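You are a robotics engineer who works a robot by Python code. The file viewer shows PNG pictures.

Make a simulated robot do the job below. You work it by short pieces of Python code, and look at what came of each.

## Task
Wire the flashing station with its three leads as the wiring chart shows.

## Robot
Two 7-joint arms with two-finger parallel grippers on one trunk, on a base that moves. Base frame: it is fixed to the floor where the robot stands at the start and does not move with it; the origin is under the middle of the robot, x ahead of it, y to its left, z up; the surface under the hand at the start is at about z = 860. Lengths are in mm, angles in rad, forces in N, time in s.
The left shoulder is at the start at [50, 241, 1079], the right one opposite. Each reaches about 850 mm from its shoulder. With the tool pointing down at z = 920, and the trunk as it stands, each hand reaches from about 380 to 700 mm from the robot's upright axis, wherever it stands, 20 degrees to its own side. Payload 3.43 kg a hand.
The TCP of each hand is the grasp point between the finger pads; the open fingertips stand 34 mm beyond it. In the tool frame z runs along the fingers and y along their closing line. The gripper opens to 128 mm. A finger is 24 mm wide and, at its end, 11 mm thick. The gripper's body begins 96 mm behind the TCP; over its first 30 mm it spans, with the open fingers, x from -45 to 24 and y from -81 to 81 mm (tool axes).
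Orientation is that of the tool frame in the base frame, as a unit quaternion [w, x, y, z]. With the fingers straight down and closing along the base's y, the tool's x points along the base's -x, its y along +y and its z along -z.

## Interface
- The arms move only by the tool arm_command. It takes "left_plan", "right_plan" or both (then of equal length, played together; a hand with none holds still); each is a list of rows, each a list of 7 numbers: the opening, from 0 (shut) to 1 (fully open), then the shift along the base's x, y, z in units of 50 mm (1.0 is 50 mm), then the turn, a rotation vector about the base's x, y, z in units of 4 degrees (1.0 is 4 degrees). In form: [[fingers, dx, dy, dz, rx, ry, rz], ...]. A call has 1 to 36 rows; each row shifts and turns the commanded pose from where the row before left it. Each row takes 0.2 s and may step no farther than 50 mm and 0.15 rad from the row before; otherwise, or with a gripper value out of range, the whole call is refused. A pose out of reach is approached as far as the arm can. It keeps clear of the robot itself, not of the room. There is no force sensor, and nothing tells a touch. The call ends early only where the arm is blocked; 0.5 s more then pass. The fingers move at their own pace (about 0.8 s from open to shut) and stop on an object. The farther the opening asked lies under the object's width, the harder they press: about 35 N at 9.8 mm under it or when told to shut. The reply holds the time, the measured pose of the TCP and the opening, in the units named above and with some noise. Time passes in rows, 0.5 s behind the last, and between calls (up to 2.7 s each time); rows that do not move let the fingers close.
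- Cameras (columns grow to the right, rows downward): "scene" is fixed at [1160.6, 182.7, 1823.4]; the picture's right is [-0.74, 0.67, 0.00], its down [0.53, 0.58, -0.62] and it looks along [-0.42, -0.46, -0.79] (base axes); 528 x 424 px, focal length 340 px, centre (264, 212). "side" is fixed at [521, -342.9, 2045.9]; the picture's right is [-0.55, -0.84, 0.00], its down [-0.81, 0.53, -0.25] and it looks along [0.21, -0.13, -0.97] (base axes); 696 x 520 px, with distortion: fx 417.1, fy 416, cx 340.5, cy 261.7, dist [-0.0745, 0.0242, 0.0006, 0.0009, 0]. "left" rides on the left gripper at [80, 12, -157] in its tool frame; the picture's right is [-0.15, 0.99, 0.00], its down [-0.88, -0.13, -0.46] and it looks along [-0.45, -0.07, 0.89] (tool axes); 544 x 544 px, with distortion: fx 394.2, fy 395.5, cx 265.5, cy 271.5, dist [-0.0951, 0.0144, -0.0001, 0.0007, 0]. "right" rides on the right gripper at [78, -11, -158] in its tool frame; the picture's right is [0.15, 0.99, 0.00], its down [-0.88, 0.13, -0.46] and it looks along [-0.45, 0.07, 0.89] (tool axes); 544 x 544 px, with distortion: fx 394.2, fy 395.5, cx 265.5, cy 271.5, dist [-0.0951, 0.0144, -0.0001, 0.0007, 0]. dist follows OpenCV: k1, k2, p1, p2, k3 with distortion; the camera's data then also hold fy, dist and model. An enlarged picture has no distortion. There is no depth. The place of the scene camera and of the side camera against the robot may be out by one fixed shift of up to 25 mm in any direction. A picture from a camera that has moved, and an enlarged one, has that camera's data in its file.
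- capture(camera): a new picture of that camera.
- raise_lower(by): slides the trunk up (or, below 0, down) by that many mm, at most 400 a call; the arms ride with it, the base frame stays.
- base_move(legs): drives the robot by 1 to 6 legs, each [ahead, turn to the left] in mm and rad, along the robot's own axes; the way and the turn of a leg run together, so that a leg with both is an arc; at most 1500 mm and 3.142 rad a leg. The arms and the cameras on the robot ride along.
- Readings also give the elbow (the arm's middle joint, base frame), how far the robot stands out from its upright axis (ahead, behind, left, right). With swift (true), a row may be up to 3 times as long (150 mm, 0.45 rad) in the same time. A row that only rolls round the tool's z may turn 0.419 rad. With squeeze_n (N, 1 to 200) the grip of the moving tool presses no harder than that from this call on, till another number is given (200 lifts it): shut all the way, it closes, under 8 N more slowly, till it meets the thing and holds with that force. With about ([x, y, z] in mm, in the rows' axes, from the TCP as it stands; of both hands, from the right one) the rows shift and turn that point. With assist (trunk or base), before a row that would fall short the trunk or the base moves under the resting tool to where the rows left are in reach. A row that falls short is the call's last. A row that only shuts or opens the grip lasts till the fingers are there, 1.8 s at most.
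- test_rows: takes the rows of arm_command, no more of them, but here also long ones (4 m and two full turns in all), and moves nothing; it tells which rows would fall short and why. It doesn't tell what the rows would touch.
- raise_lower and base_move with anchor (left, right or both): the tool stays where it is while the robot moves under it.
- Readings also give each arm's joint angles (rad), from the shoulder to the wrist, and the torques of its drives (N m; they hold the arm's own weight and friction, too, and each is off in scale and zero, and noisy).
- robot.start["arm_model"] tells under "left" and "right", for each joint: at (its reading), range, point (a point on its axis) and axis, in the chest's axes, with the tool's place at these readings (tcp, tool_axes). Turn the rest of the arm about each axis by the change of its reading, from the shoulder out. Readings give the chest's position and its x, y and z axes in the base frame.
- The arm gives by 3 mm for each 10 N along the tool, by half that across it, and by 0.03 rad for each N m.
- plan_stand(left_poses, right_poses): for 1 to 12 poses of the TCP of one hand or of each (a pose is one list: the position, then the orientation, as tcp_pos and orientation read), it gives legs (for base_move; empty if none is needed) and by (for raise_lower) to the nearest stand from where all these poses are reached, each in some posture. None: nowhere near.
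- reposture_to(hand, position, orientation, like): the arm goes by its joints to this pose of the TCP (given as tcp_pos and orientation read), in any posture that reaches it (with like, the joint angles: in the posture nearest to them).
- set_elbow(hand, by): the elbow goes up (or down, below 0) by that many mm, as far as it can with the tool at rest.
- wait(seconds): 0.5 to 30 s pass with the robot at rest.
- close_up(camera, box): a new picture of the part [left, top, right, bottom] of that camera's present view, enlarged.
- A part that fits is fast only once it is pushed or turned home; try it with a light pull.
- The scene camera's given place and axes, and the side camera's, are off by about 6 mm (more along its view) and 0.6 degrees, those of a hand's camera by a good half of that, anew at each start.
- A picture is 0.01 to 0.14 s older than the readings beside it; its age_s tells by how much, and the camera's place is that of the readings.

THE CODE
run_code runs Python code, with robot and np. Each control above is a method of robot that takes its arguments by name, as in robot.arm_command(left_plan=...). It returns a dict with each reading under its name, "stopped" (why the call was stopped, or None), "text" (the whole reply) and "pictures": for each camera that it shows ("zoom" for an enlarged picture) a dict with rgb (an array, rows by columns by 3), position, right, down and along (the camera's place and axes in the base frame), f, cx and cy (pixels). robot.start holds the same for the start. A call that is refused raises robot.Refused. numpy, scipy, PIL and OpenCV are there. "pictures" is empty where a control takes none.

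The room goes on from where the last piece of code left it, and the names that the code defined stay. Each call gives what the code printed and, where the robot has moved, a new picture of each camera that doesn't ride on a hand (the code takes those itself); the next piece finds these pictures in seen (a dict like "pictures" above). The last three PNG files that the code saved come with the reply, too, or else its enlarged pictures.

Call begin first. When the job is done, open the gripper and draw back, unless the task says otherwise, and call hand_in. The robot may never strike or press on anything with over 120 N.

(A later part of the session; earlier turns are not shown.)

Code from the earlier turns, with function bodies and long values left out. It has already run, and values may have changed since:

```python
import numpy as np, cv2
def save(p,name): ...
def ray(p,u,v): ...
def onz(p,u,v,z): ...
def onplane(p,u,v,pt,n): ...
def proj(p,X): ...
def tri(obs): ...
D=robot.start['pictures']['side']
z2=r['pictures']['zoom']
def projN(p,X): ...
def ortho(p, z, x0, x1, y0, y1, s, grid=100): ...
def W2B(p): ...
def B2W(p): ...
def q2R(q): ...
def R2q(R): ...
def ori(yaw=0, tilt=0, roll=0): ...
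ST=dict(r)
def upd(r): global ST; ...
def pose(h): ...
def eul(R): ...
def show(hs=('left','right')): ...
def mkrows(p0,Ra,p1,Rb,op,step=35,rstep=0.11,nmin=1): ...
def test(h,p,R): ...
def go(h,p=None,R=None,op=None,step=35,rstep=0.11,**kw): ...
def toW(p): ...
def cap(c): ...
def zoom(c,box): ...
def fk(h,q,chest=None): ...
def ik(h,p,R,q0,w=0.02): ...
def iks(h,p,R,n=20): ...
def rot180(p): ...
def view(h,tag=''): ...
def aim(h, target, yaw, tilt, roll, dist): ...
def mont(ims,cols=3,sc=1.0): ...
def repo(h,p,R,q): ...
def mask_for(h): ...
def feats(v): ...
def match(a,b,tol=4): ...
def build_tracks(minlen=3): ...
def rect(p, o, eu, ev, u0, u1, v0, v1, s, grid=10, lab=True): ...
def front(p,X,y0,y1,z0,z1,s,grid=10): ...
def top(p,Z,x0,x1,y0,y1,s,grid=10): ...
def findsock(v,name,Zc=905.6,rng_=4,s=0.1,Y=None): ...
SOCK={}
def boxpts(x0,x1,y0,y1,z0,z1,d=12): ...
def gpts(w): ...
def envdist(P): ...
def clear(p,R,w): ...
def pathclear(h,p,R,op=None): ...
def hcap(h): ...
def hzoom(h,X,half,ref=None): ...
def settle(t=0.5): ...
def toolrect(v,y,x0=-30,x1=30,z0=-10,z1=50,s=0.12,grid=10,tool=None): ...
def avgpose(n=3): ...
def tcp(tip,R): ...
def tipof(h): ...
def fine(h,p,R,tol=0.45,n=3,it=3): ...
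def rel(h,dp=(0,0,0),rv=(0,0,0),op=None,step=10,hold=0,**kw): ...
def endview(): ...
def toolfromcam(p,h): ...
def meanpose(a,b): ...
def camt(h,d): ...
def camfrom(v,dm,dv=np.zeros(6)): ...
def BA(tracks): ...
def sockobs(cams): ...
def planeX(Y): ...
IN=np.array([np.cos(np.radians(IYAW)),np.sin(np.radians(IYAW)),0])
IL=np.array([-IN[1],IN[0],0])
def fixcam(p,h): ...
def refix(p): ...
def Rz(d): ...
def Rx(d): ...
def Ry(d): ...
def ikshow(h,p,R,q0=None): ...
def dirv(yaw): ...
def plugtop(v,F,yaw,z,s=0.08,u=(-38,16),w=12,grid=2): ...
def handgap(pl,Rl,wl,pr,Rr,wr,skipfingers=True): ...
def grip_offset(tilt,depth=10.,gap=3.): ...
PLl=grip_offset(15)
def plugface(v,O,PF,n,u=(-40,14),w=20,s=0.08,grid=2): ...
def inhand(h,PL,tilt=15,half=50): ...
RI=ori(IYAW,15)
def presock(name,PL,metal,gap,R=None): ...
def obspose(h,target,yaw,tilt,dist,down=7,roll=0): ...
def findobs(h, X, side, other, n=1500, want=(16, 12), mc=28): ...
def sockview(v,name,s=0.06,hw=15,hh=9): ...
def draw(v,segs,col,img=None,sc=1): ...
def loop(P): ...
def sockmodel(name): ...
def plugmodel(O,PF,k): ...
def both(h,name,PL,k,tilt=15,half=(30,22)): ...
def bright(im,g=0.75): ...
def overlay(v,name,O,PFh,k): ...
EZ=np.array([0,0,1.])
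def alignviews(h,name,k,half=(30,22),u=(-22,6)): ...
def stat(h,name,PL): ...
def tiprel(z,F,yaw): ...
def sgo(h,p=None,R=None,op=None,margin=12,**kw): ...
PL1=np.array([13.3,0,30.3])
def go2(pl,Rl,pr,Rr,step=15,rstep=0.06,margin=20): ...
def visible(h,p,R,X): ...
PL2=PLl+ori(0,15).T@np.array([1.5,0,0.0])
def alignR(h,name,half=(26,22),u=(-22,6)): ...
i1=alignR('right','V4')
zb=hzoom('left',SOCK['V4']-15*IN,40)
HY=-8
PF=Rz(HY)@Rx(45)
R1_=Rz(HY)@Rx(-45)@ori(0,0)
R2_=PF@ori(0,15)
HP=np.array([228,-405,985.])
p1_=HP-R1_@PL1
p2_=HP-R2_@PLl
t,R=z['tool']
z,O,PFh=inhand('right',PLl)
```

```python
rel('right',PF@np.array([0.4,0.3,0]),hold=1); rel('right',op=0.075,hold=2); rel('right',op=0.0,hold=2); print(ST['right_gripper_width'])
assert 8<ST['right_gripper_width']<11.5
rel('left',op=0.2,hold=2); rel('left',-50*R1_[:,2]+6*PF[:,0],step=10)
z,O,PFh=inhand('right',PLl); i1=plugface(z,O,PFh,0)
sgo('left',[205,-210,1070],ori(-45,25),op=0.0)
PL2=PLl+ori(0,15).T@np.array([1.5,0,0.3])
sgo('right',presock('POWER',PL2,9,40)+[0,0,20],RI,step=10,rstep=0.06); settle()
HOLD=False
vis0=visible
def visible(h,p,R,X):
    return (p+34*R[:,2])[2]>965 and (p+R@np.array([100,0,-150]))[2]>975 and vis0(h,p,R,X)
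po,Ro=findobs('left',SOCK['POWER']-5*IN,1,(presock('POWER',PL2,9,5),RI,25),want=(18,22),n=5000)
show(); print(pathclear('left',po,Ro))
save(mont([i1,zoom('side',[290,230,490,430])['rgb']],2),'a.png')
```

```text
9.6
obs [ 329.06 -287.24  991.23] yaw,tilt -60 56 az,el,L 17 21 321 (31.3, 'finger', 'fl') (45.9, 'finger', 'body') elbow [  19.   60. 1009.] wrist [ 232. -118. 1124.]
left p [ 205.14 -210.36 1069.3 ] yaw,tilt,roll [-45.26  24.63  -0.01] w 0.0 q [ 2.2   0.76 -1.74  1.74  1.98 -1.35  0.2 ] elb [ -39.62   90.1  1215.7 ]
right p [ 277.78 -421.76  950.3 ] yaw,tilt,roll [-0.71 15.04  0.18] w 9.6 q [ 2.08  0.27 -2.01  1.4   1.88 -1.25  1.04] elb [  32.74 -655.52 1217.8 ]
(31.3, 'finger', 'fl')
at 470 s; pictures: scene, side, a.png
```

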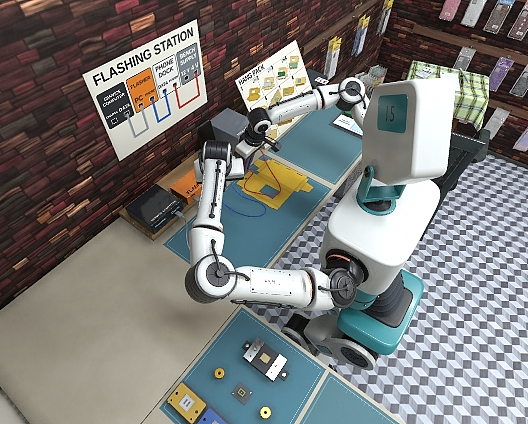

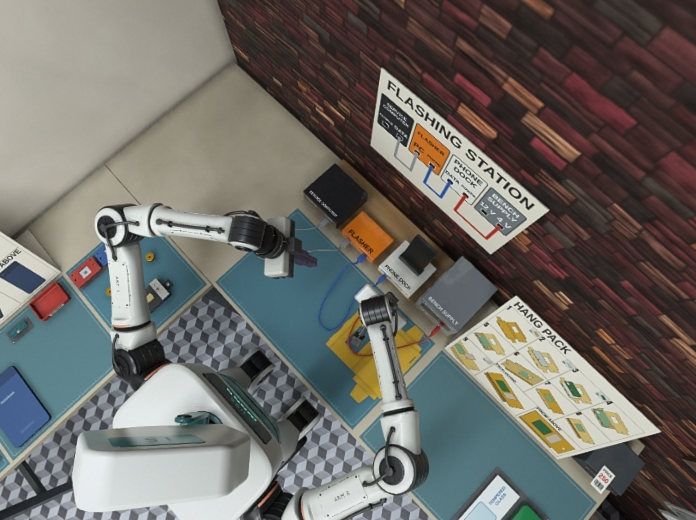

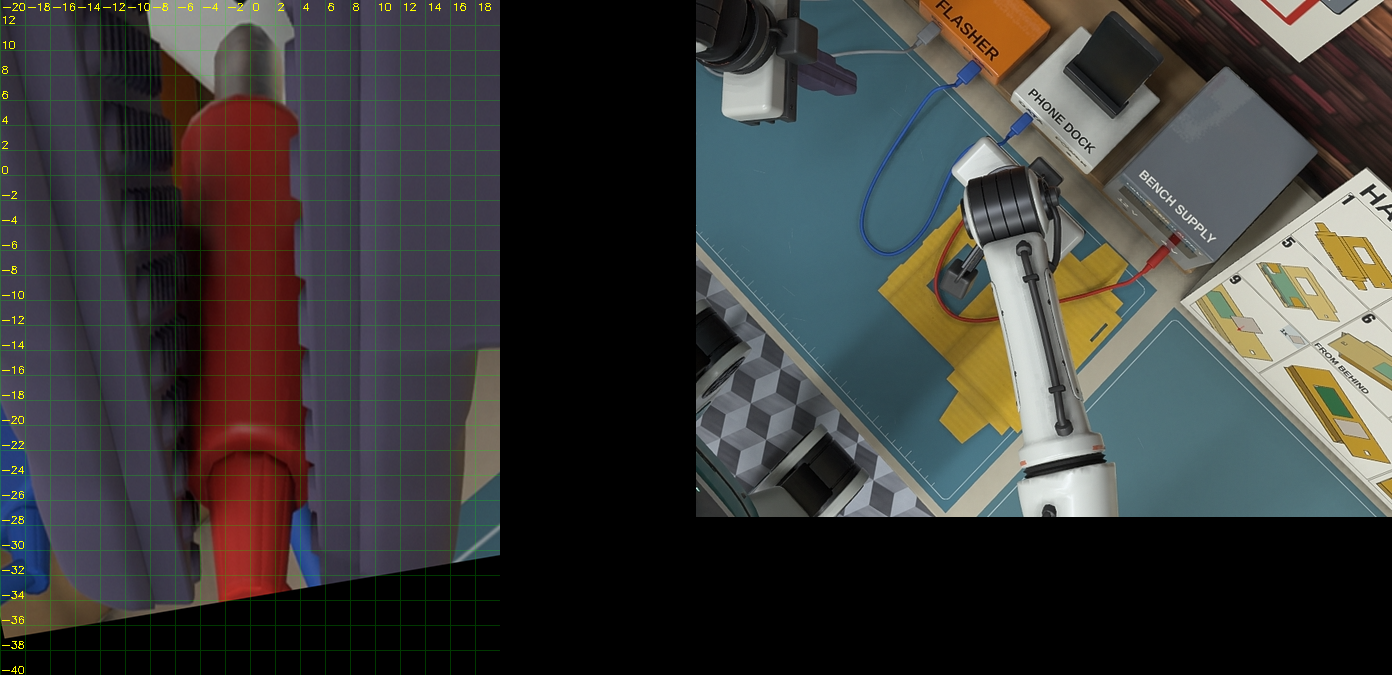

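```python
sgo('right',presock('POWER',PL2,9,9),RI,step=8,margin=8); settle()
print(handgap(po,Ro,0,*pose('right'),12,False))
sgo('left',po+[0,6,4],Ro,step=12,margin=25); settle(); show(); stat('right','POWER',PL2)
save(alignR('right','POWER'),'a.png'); save(mont([rot180(hcap('left')),rot180(hcap('right'))],2),'b.png')
```

```text
(47.1, 'finger', 'body')
left p [ 329.42 -282.99  996.9 ] yaw,tilt,roll [-60.07  55.74  -0.06] w 0.0 q [ 1.71  0.73 -1.61  1.52  2.01 -0.7  -0.41] elb [   7.84   85.5  1108.3 ]
right p [ 307.88 -419.98  928.3 ] yaw,tilt,roll [-0.71 15.04  0.18] w 9.6 q [ 2.    0.23 -2.01  1.26  1.86 -1.25  0.96] elb [  50.77 -640.08 1196.5 ]
[-18.01   0.74  -0.9 ] [-0.71 15.04  0.18] [20.37, 0.88, 4.27, -2.28, -0.31, 0.12, 0.04] 9.6
side view: apparent z per mm left -0.41 apparent a per mm left 0.34 | own view: apparent a per mm up 1.02
at 475 s; pictures: scene, side, a.png, b.png
```

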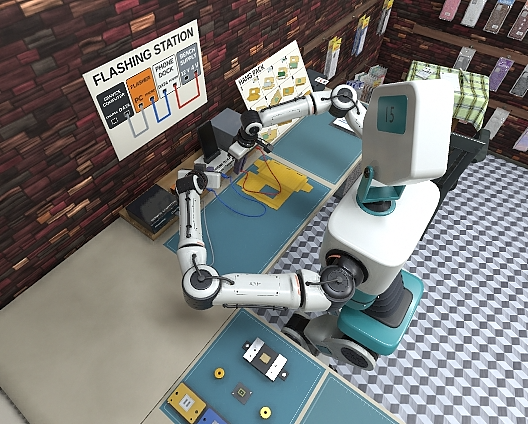

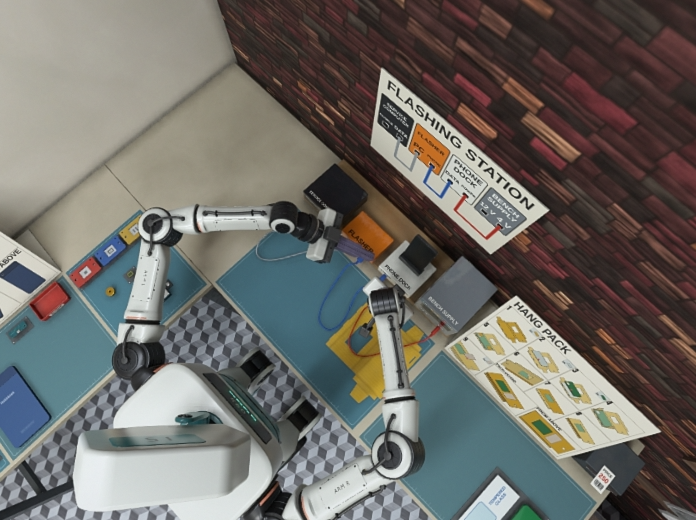

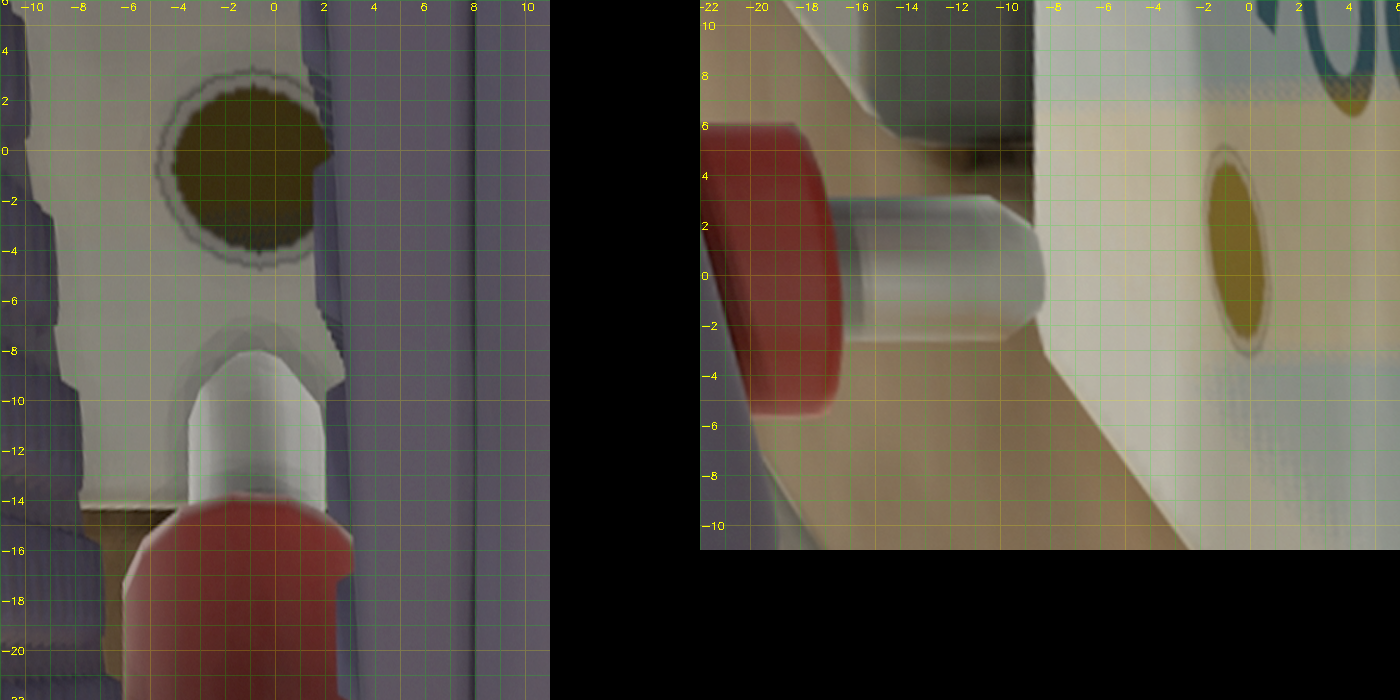

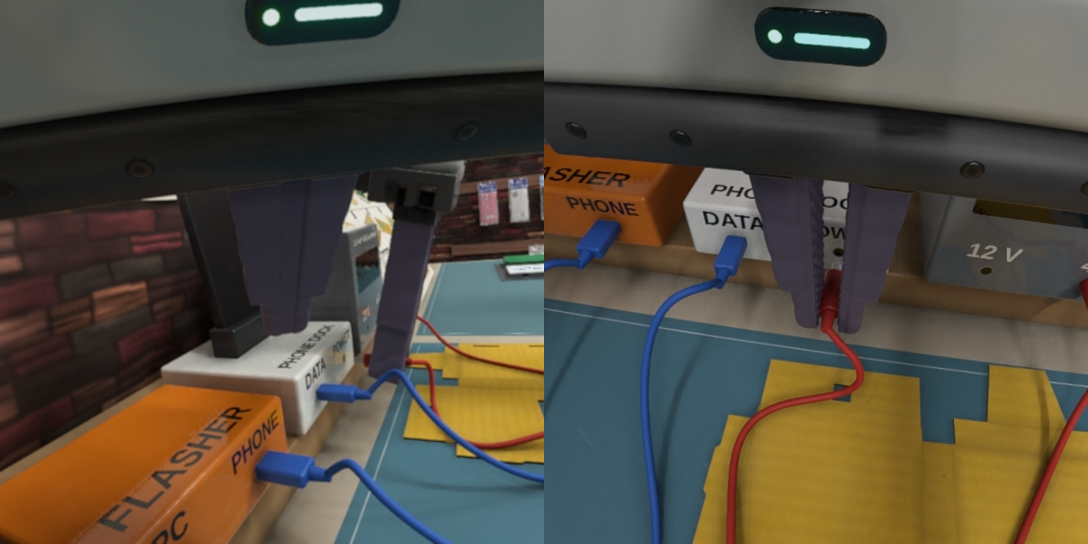

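```python
rel('right',0.75*EZ+5.8*IN,step=1.5,hold=2); stat('right','POWER',PL2)
save(alignR('right','POWER'),'a.png')
```

```text
[-12.4    1.71   0.4 ] [-0.71 15.04  0.18] [20.88, 1.34, 4.07, -2.04, -0.4, 0.17, 0.1] 9.6
side view: apparent z per mm left -0.41 apparent a per mm left 0.34 | own view: apparent a per mm up 0.98
at 477 s; pictures: scene, side, a.png
```

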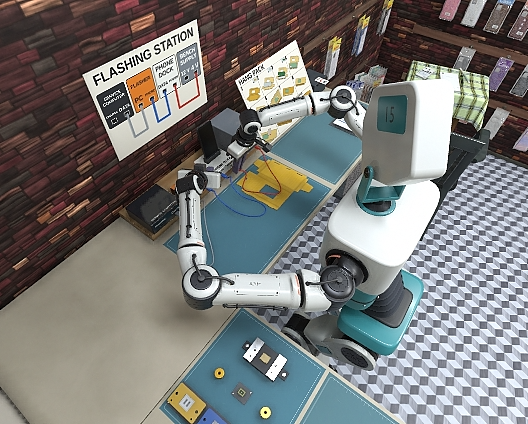

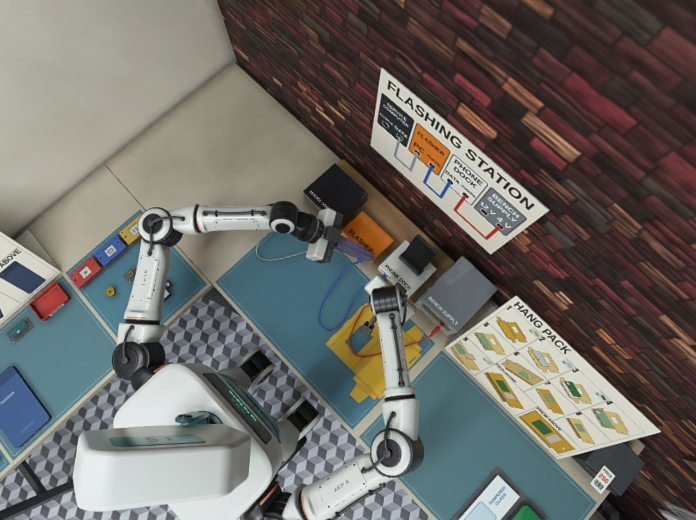

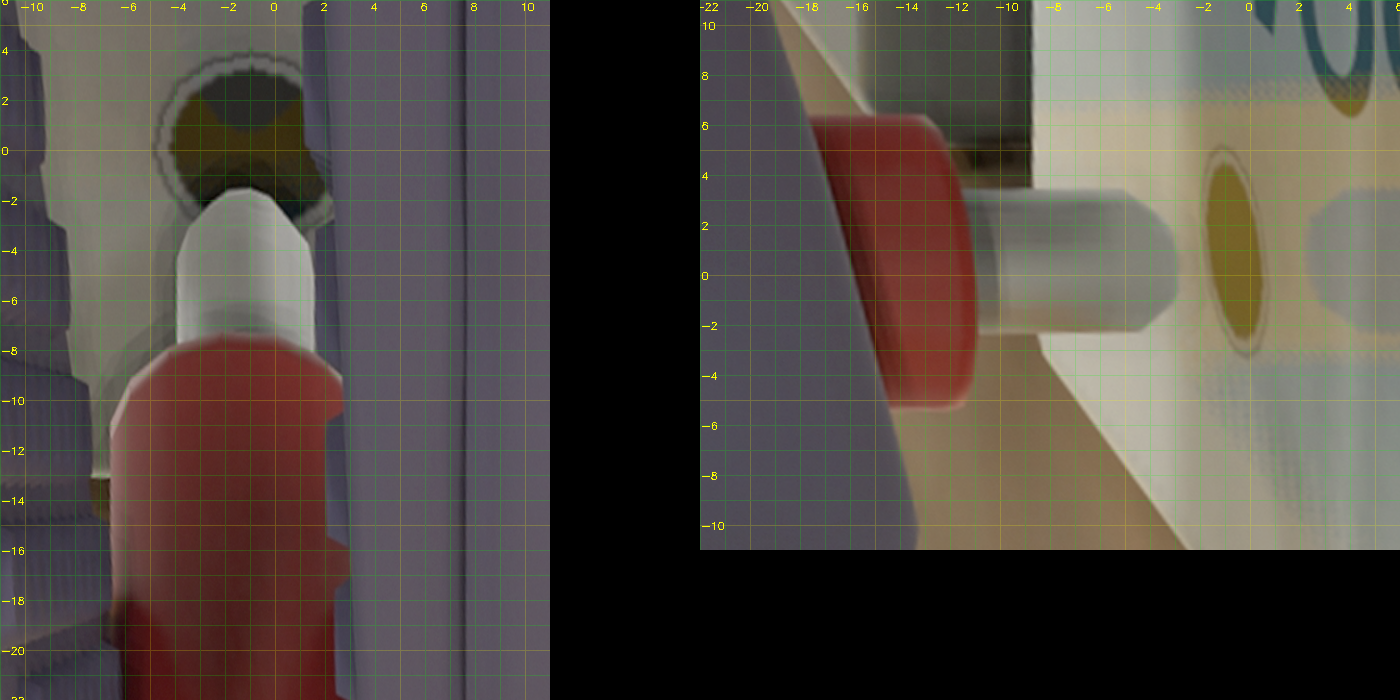

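```python
rel('right',-0.15*IL+0.3*EZ+1.5*IN,step=1.0)
rel('right',5*IN,step=1.0,hold=1); stat('right','POWER',PL2); i1=alignR('right','POWER')
rel('right',4*IN,step=1.0,hold=1); stat('right','POWER',PL2)
save(np.vstack([i1,alignR('right','POWER')]),'a.png')
```

```text
[-7.6  -0.11  0.26] [-0.79 14.96  0.27] [21.79, 1.16, 4.06, -2.9, -1.06, 0.61, 0.08] 9.6
side view: apparent z per mm left -0.41 apparent a per mm left 0.34 | own view: apparent a per mm up 0.94
[-6.48 -0.84  0.07] [-0.74 14.53  0.06] [21.99, 1.47, 4.22, -4.25, -1.91, 0.97, -0.03] 9.6
side view: apparent z per mm left -0.41 apparent a per mm left 0.34 | own view: apparent a per mm up 0.92
at 480 s; pictures: scene, side, a.png
```

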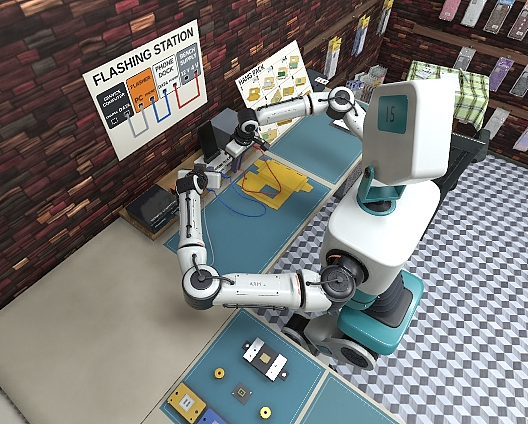

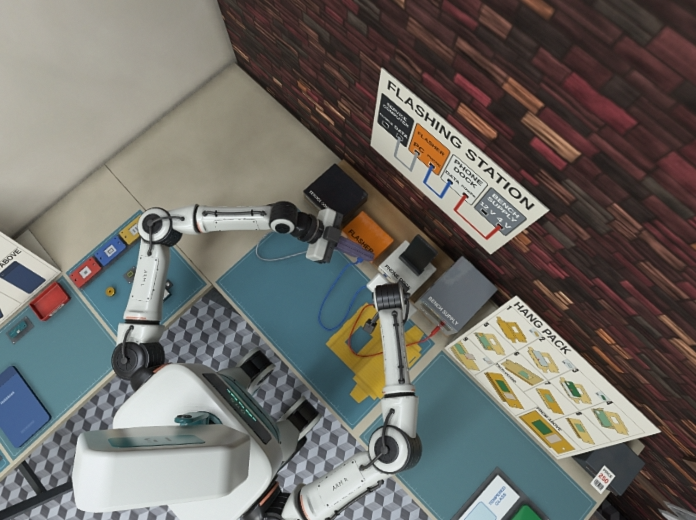

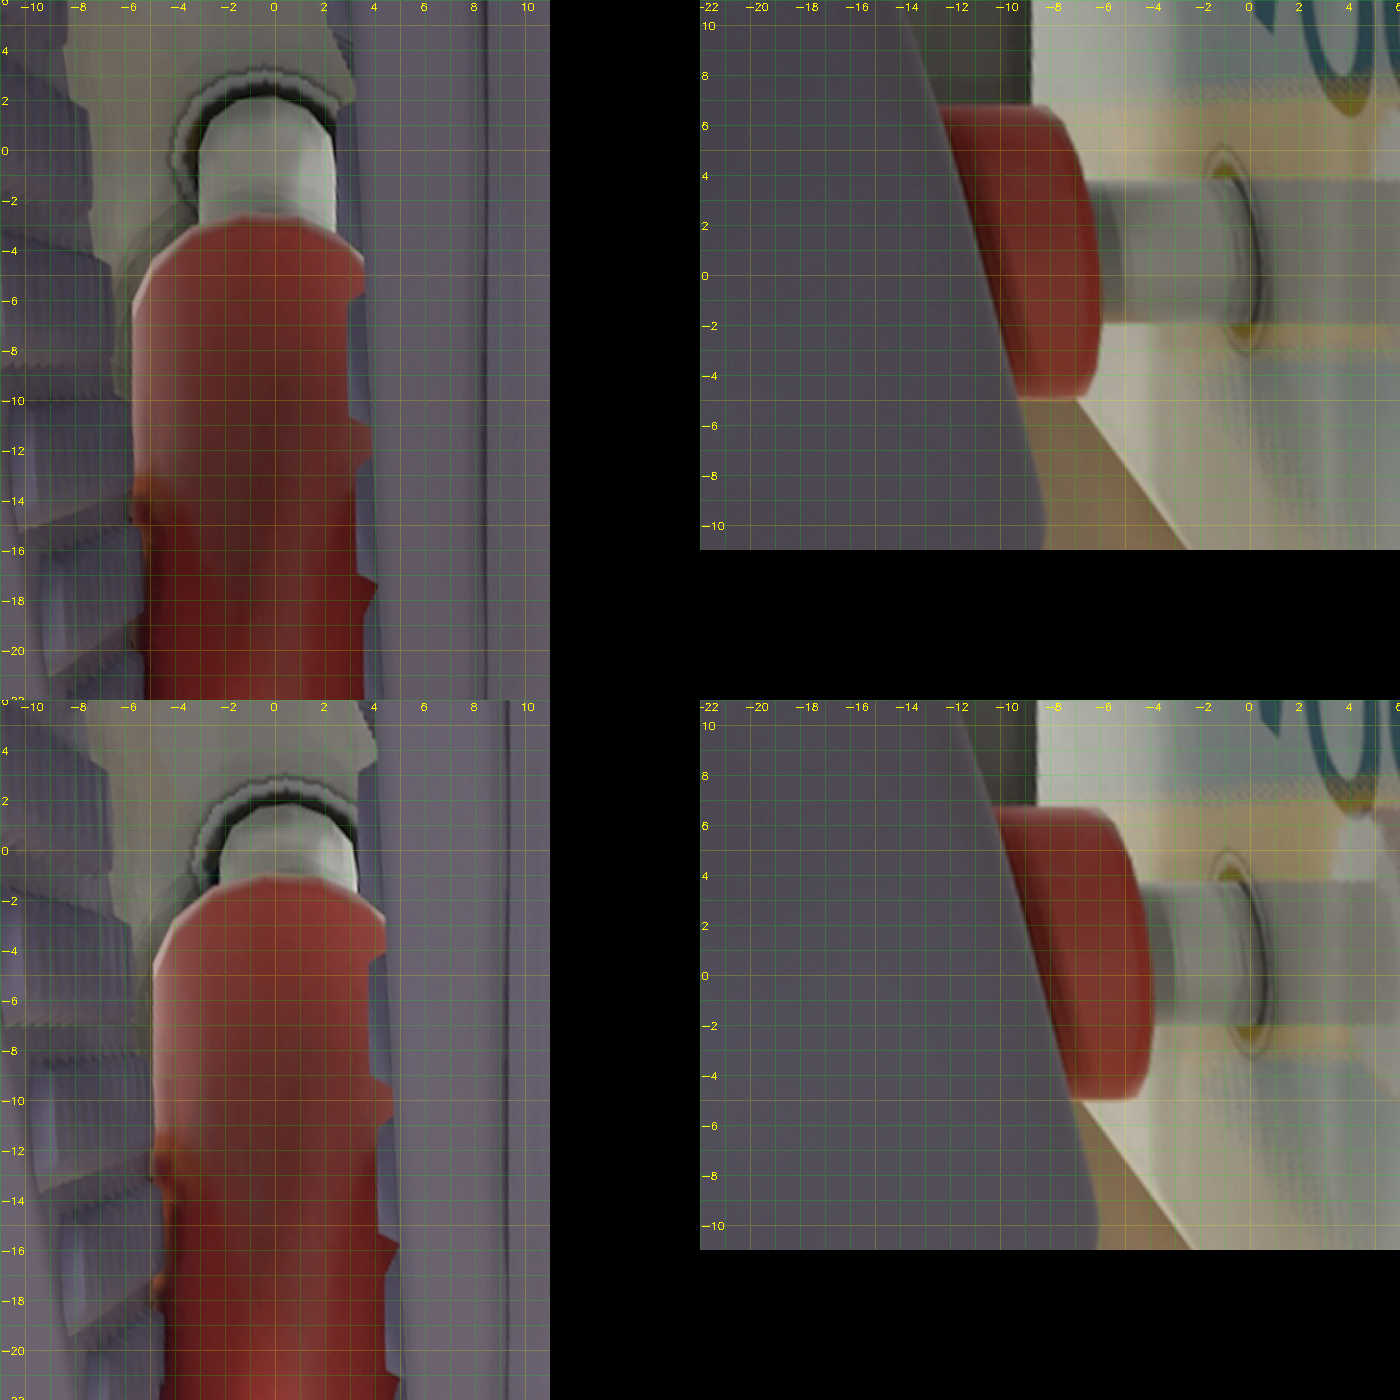

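```python
rel('right',4.5*IN,step=1.0,hold=1); stat('right','POWER',PL2); i1=alignR('right','POWER')
rel('right',4*IN,step=1.0,hold=1); stat('right','POWER',PL2)
save(np.vstack([i1,alignR('right','POWER')]),'a.png')
```

```text
[-1.24  0.2   0.47] [-0.91 14.28  0.03] [22.27, 0.52, 4.63, -4.19, -1.89, 1.47, -0.07] 9.6
side view: apparent z per mm left -0.41 apparent a per mm left 0.34 | own view: apparent a per mm up 0.88
[-0.37  0.08  0.33] [-0.92 14.2  -0.05] [23.47, 2.14, 4.19, -5.29, -3.11, 2.16, -0.04] 9.6
side view: apparent z per mm left -0.41 apparent a per mm left 0.34 | own view: apparent a per mm up 0.87
at 482 s; pictures: scene, side, a.png
```

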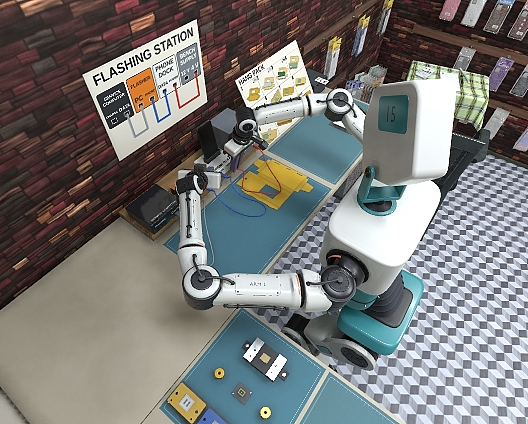

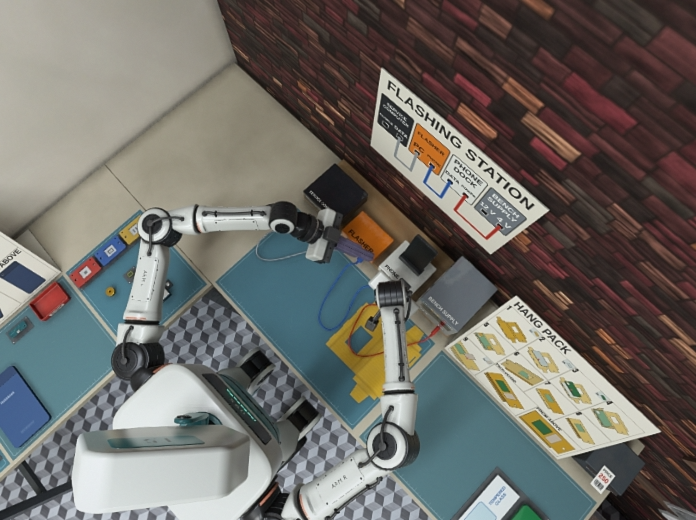

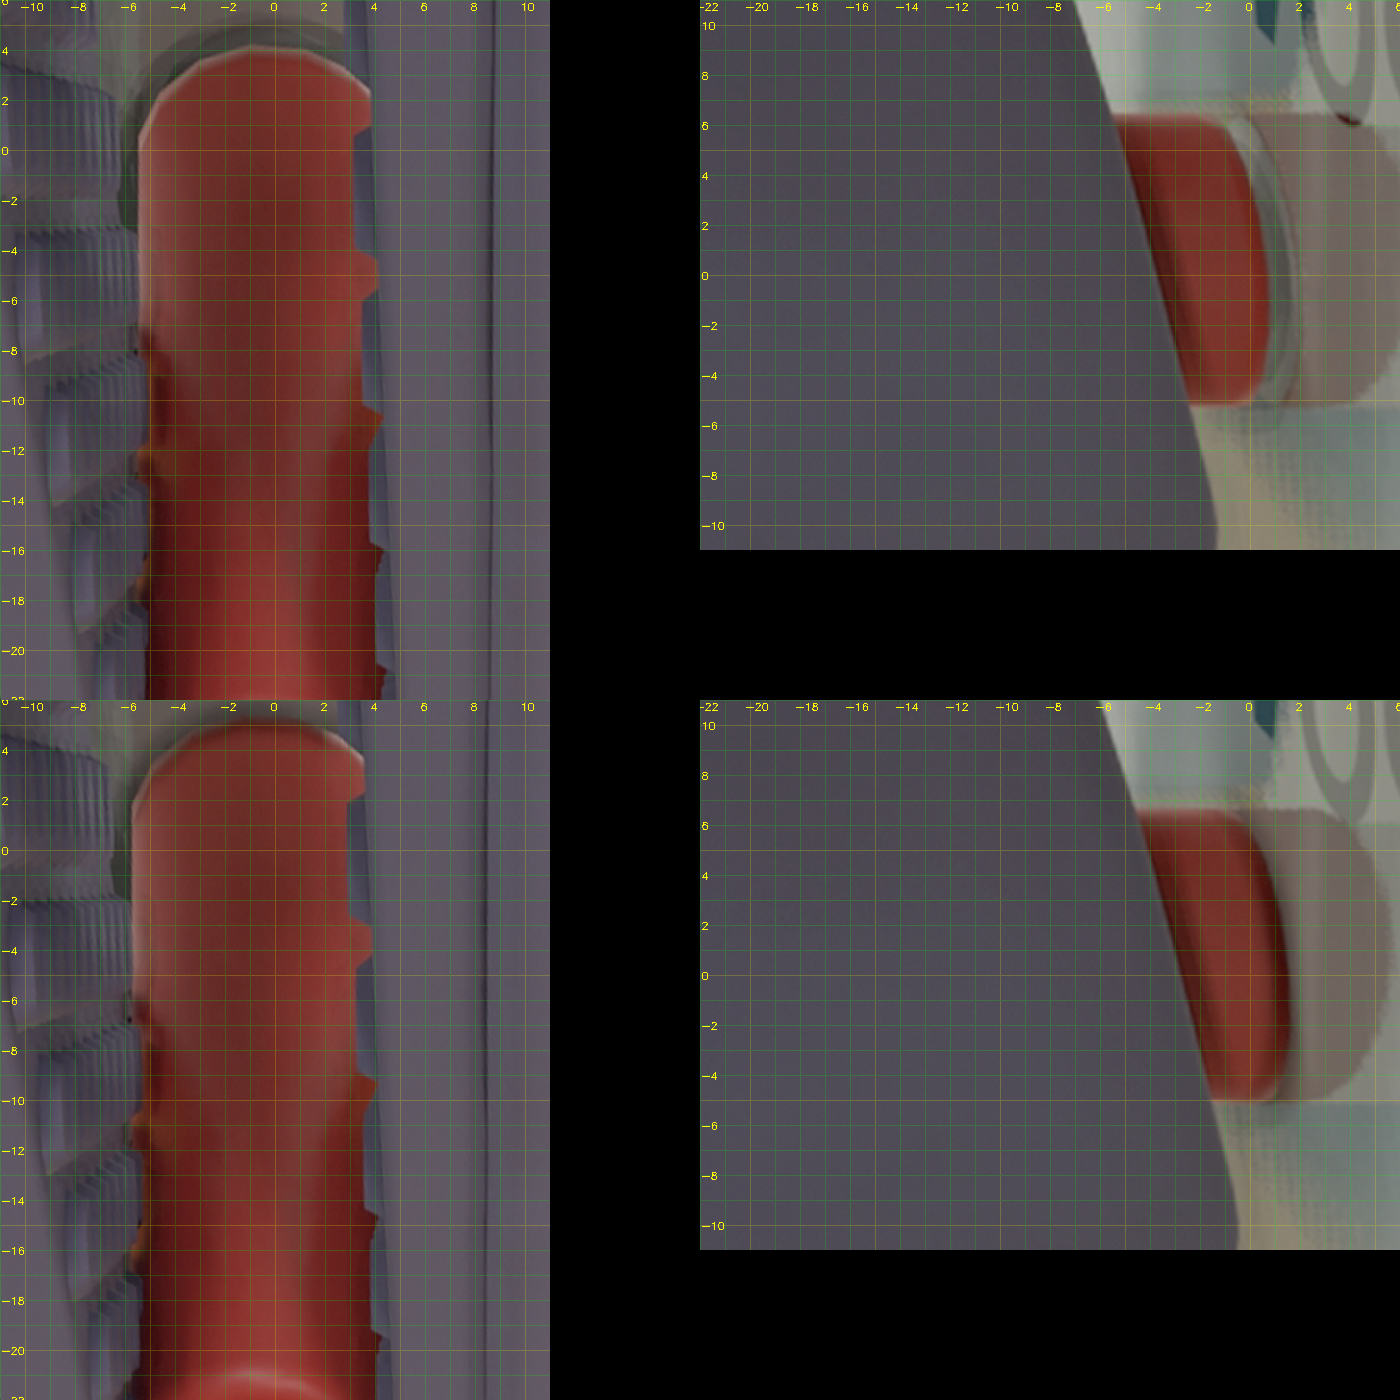

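```python
rel('right',-6.5*IN,step=1.5,hold=1); stat('right','POWER',PL2)
rel('right',-2.2*IN,step=1.0,hold=1); stat('right','POWER',PL2); i1=alignR('right','POWER')
rel('right',2.4*IN,step=1.0,hold=1); stat('right','POWER',PL2); rel('right',op=0.17,hold=2)
rel('right',-3*IN,step=3); rel('right',-55*RI[:,2],step=9)
sgo('left',[230,-170,1060],ori(-30,25),step=15,margin=25)
sgo('right',[230,-490,1040],ori(0,20),step=15,margin=20)
sgo('left',[255,-200,1030],ori(0,10),op=1.0,margin=25); sgo('right',[255,-500,1040],ori(0,10),op=1.0,margin=25); settle(2.0)
ims=[]
for h,n in [('left','cDATA'),('left','PC'),('left','PHONE'),('right','dDATA'),('right','POWER'),('right','V4')]:
    z=hzoom(h,SOCK[n]-8*IN+6*EZ,42); ims.append(bright(rot180(z)))
save(i1,'a.png'); save(mont(ims,3),'b.png'); save(mont([rot180(hcap('left')),rot180(hcap('right'))],2),'c.png')
```

```text
[-0.46  0.14  0.19] [-0.79 14.8   0.29] [22.11, 1.86, 4.05, -3.08, -1.06, 0.45, 0.04] 9.6
[ 0.67 -0.09  0.57] [-0.71 15.2   0.16] [20.99, 0.5, 4.27, -1.99, 0.2, -0.13, 0.04] 9.6
side view: apparent z per mm left -0.4 apparent a per mm left 0.34 | own view: apparent a per mm up 0.9
[ 0.73 -0.12  0.72] [-0.65 15.11  0.08] [21.19, 1.73, 4.08, -2.74, -0.84, 0.43, 0.05] 9.6
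at 499 s; pictures: scene, side, a.png, b.png, c.png
```

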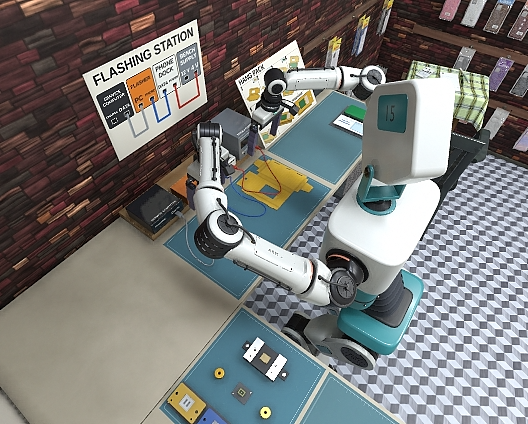

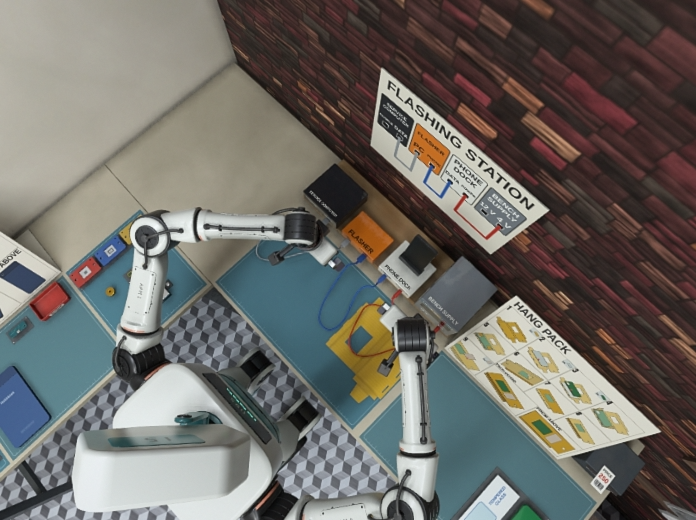

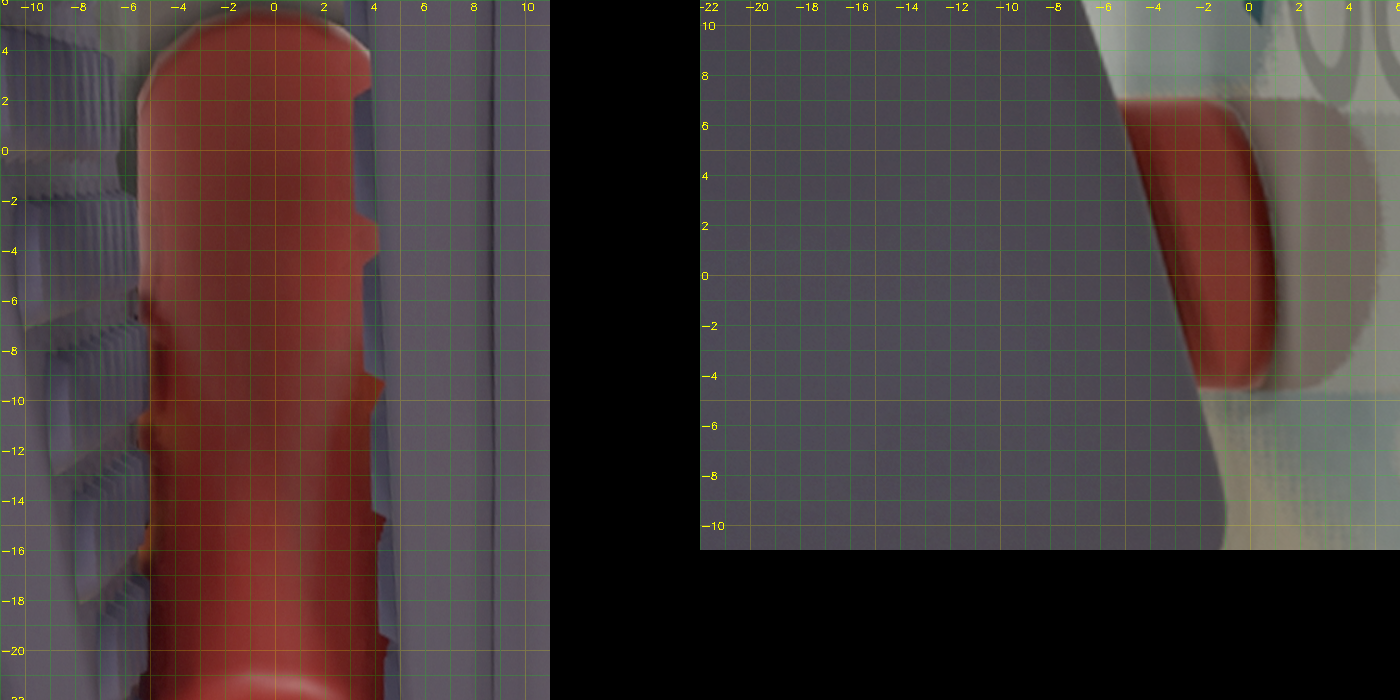

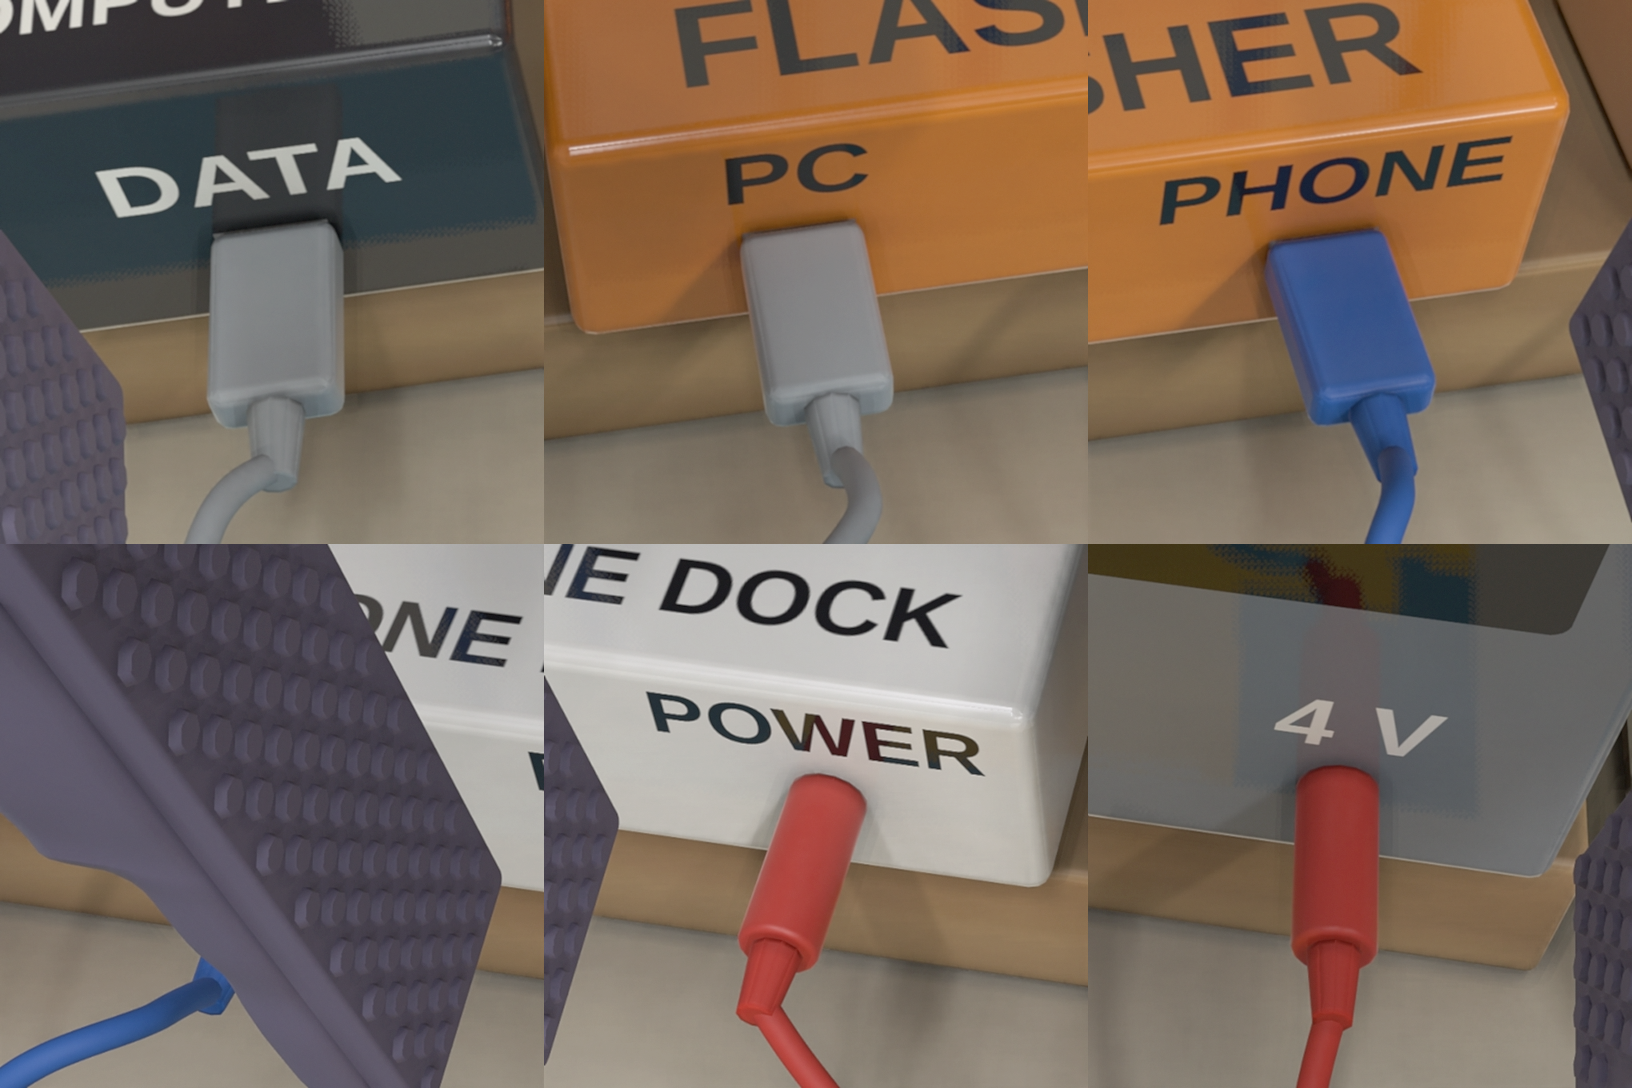

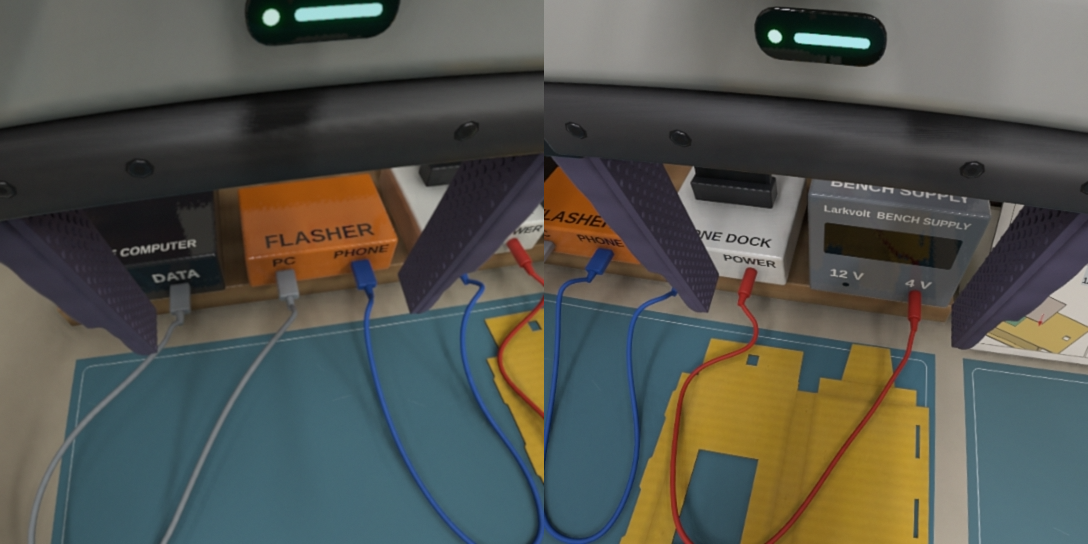

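```python
sgo('left',[130,-60,1130],ori(0,20),margin=25)
sgo('right',[245,-390,1030],ori(0,12),margin=25); settle()
i1=bright(rot180(hzoom('right',SOCK['dDATA']-8*IN+6*EZ,42)))
sgo('right',[90,-700,1130],ori(0,20),margin=25); settle(5.0); show()
zz=robot.close_up(camera='side',box=[290,140,510,350])['pictures']['zoom']
save(mont([i1,zoom('scene',[130,110,310,270])['rgb']],2),'a.png')
save(np.hstack([z2['rgb'],zz['rgb']]),'b.png')
d=robot.capture(camera='side')['pictures']['side']; save(cv2.addWeighted(D['rgb'],0.5,d['rgb'],0.5,0),'c.png')
```

```text
left p [ 130.72  -60.39 1127.7 ] yaw,tilt,roll [-0.12 19.71 -0.13] w 128.2 q [ 2.55  1.01 -1.84  1.86  1.97 -1.74  0.83] elb [-128.11  144.32 1225.4 ]
right p [  89.1  -697.73 1130.1 ] yaw,tilt,roll [-0.41 20.05  0.05] w 128.0 q [ 2.69  1.21 -1.9   1.93  1.96 -1.85  0.73] elb [-172.89 -876.16 1189.7 ]
at 510 s; pictures: scene, side, a.png, b.png, c.png
```

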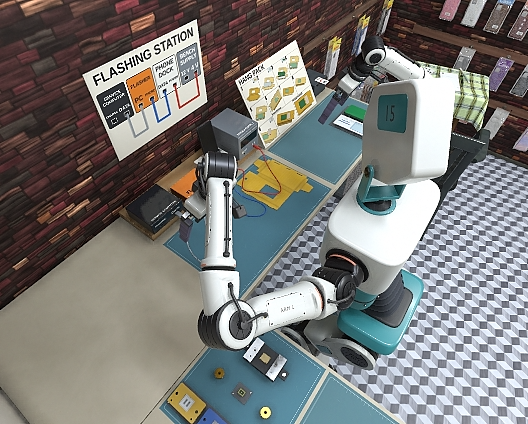

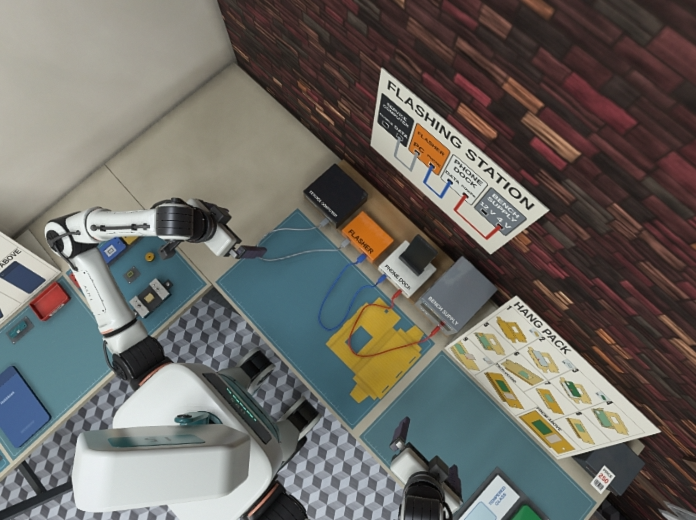

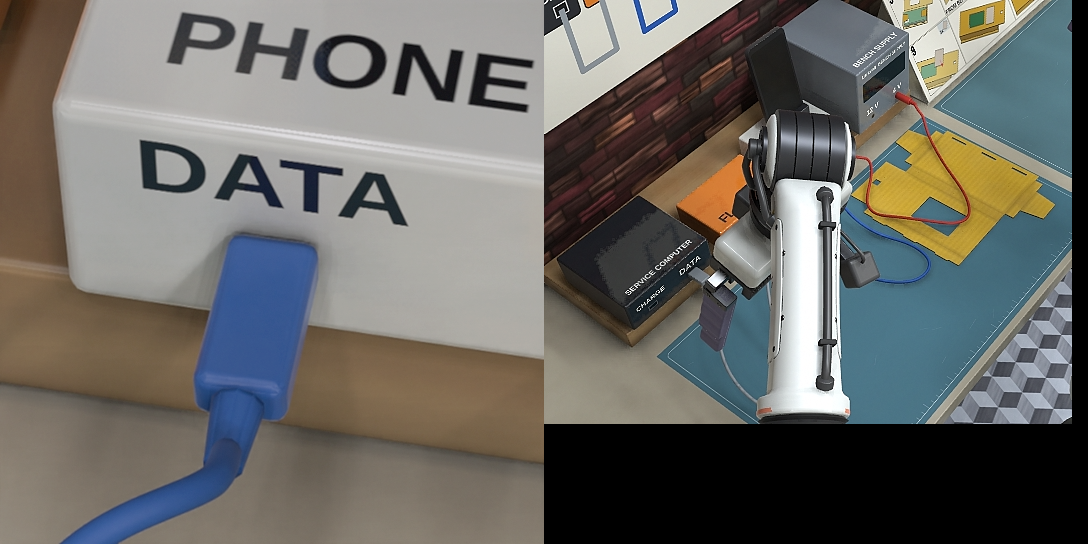

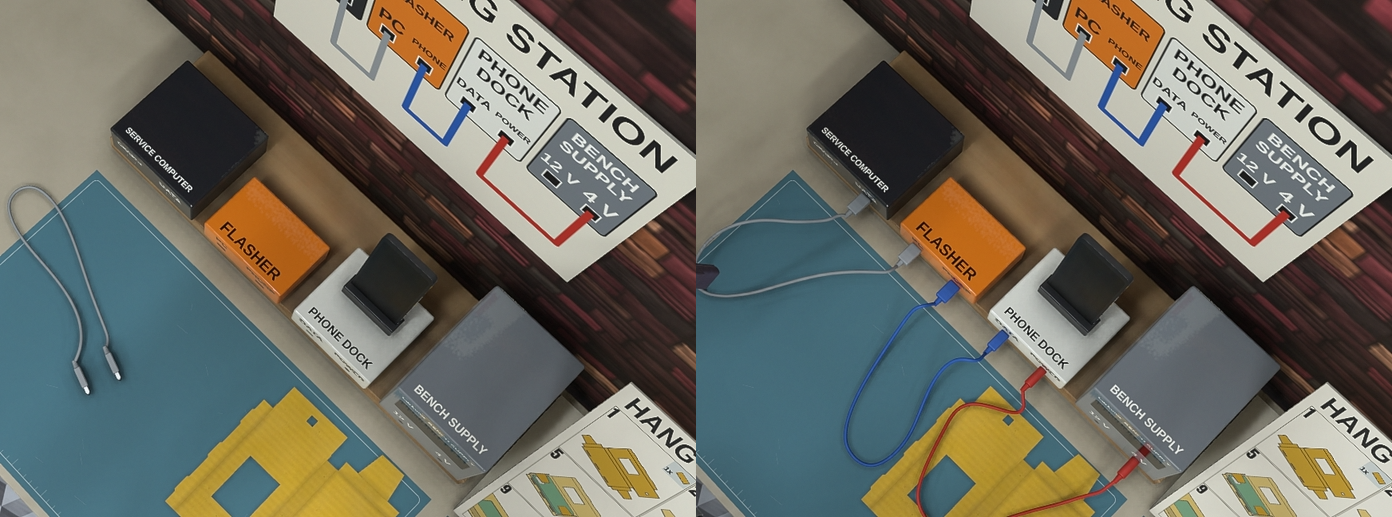

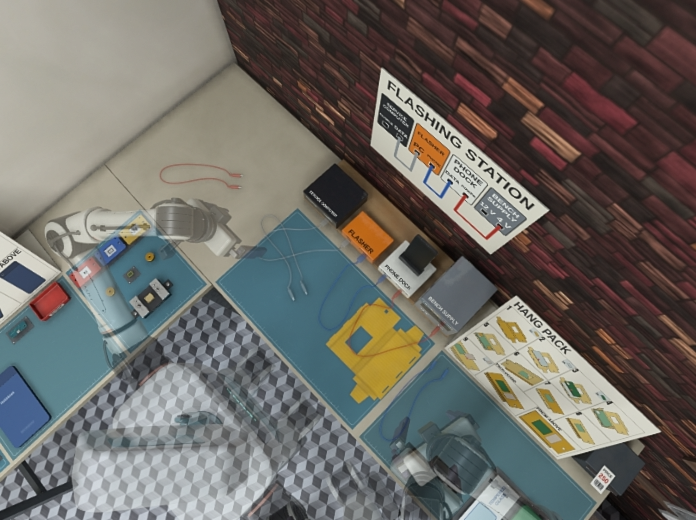

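Request:
hand_in()

```text
Handed in.
```

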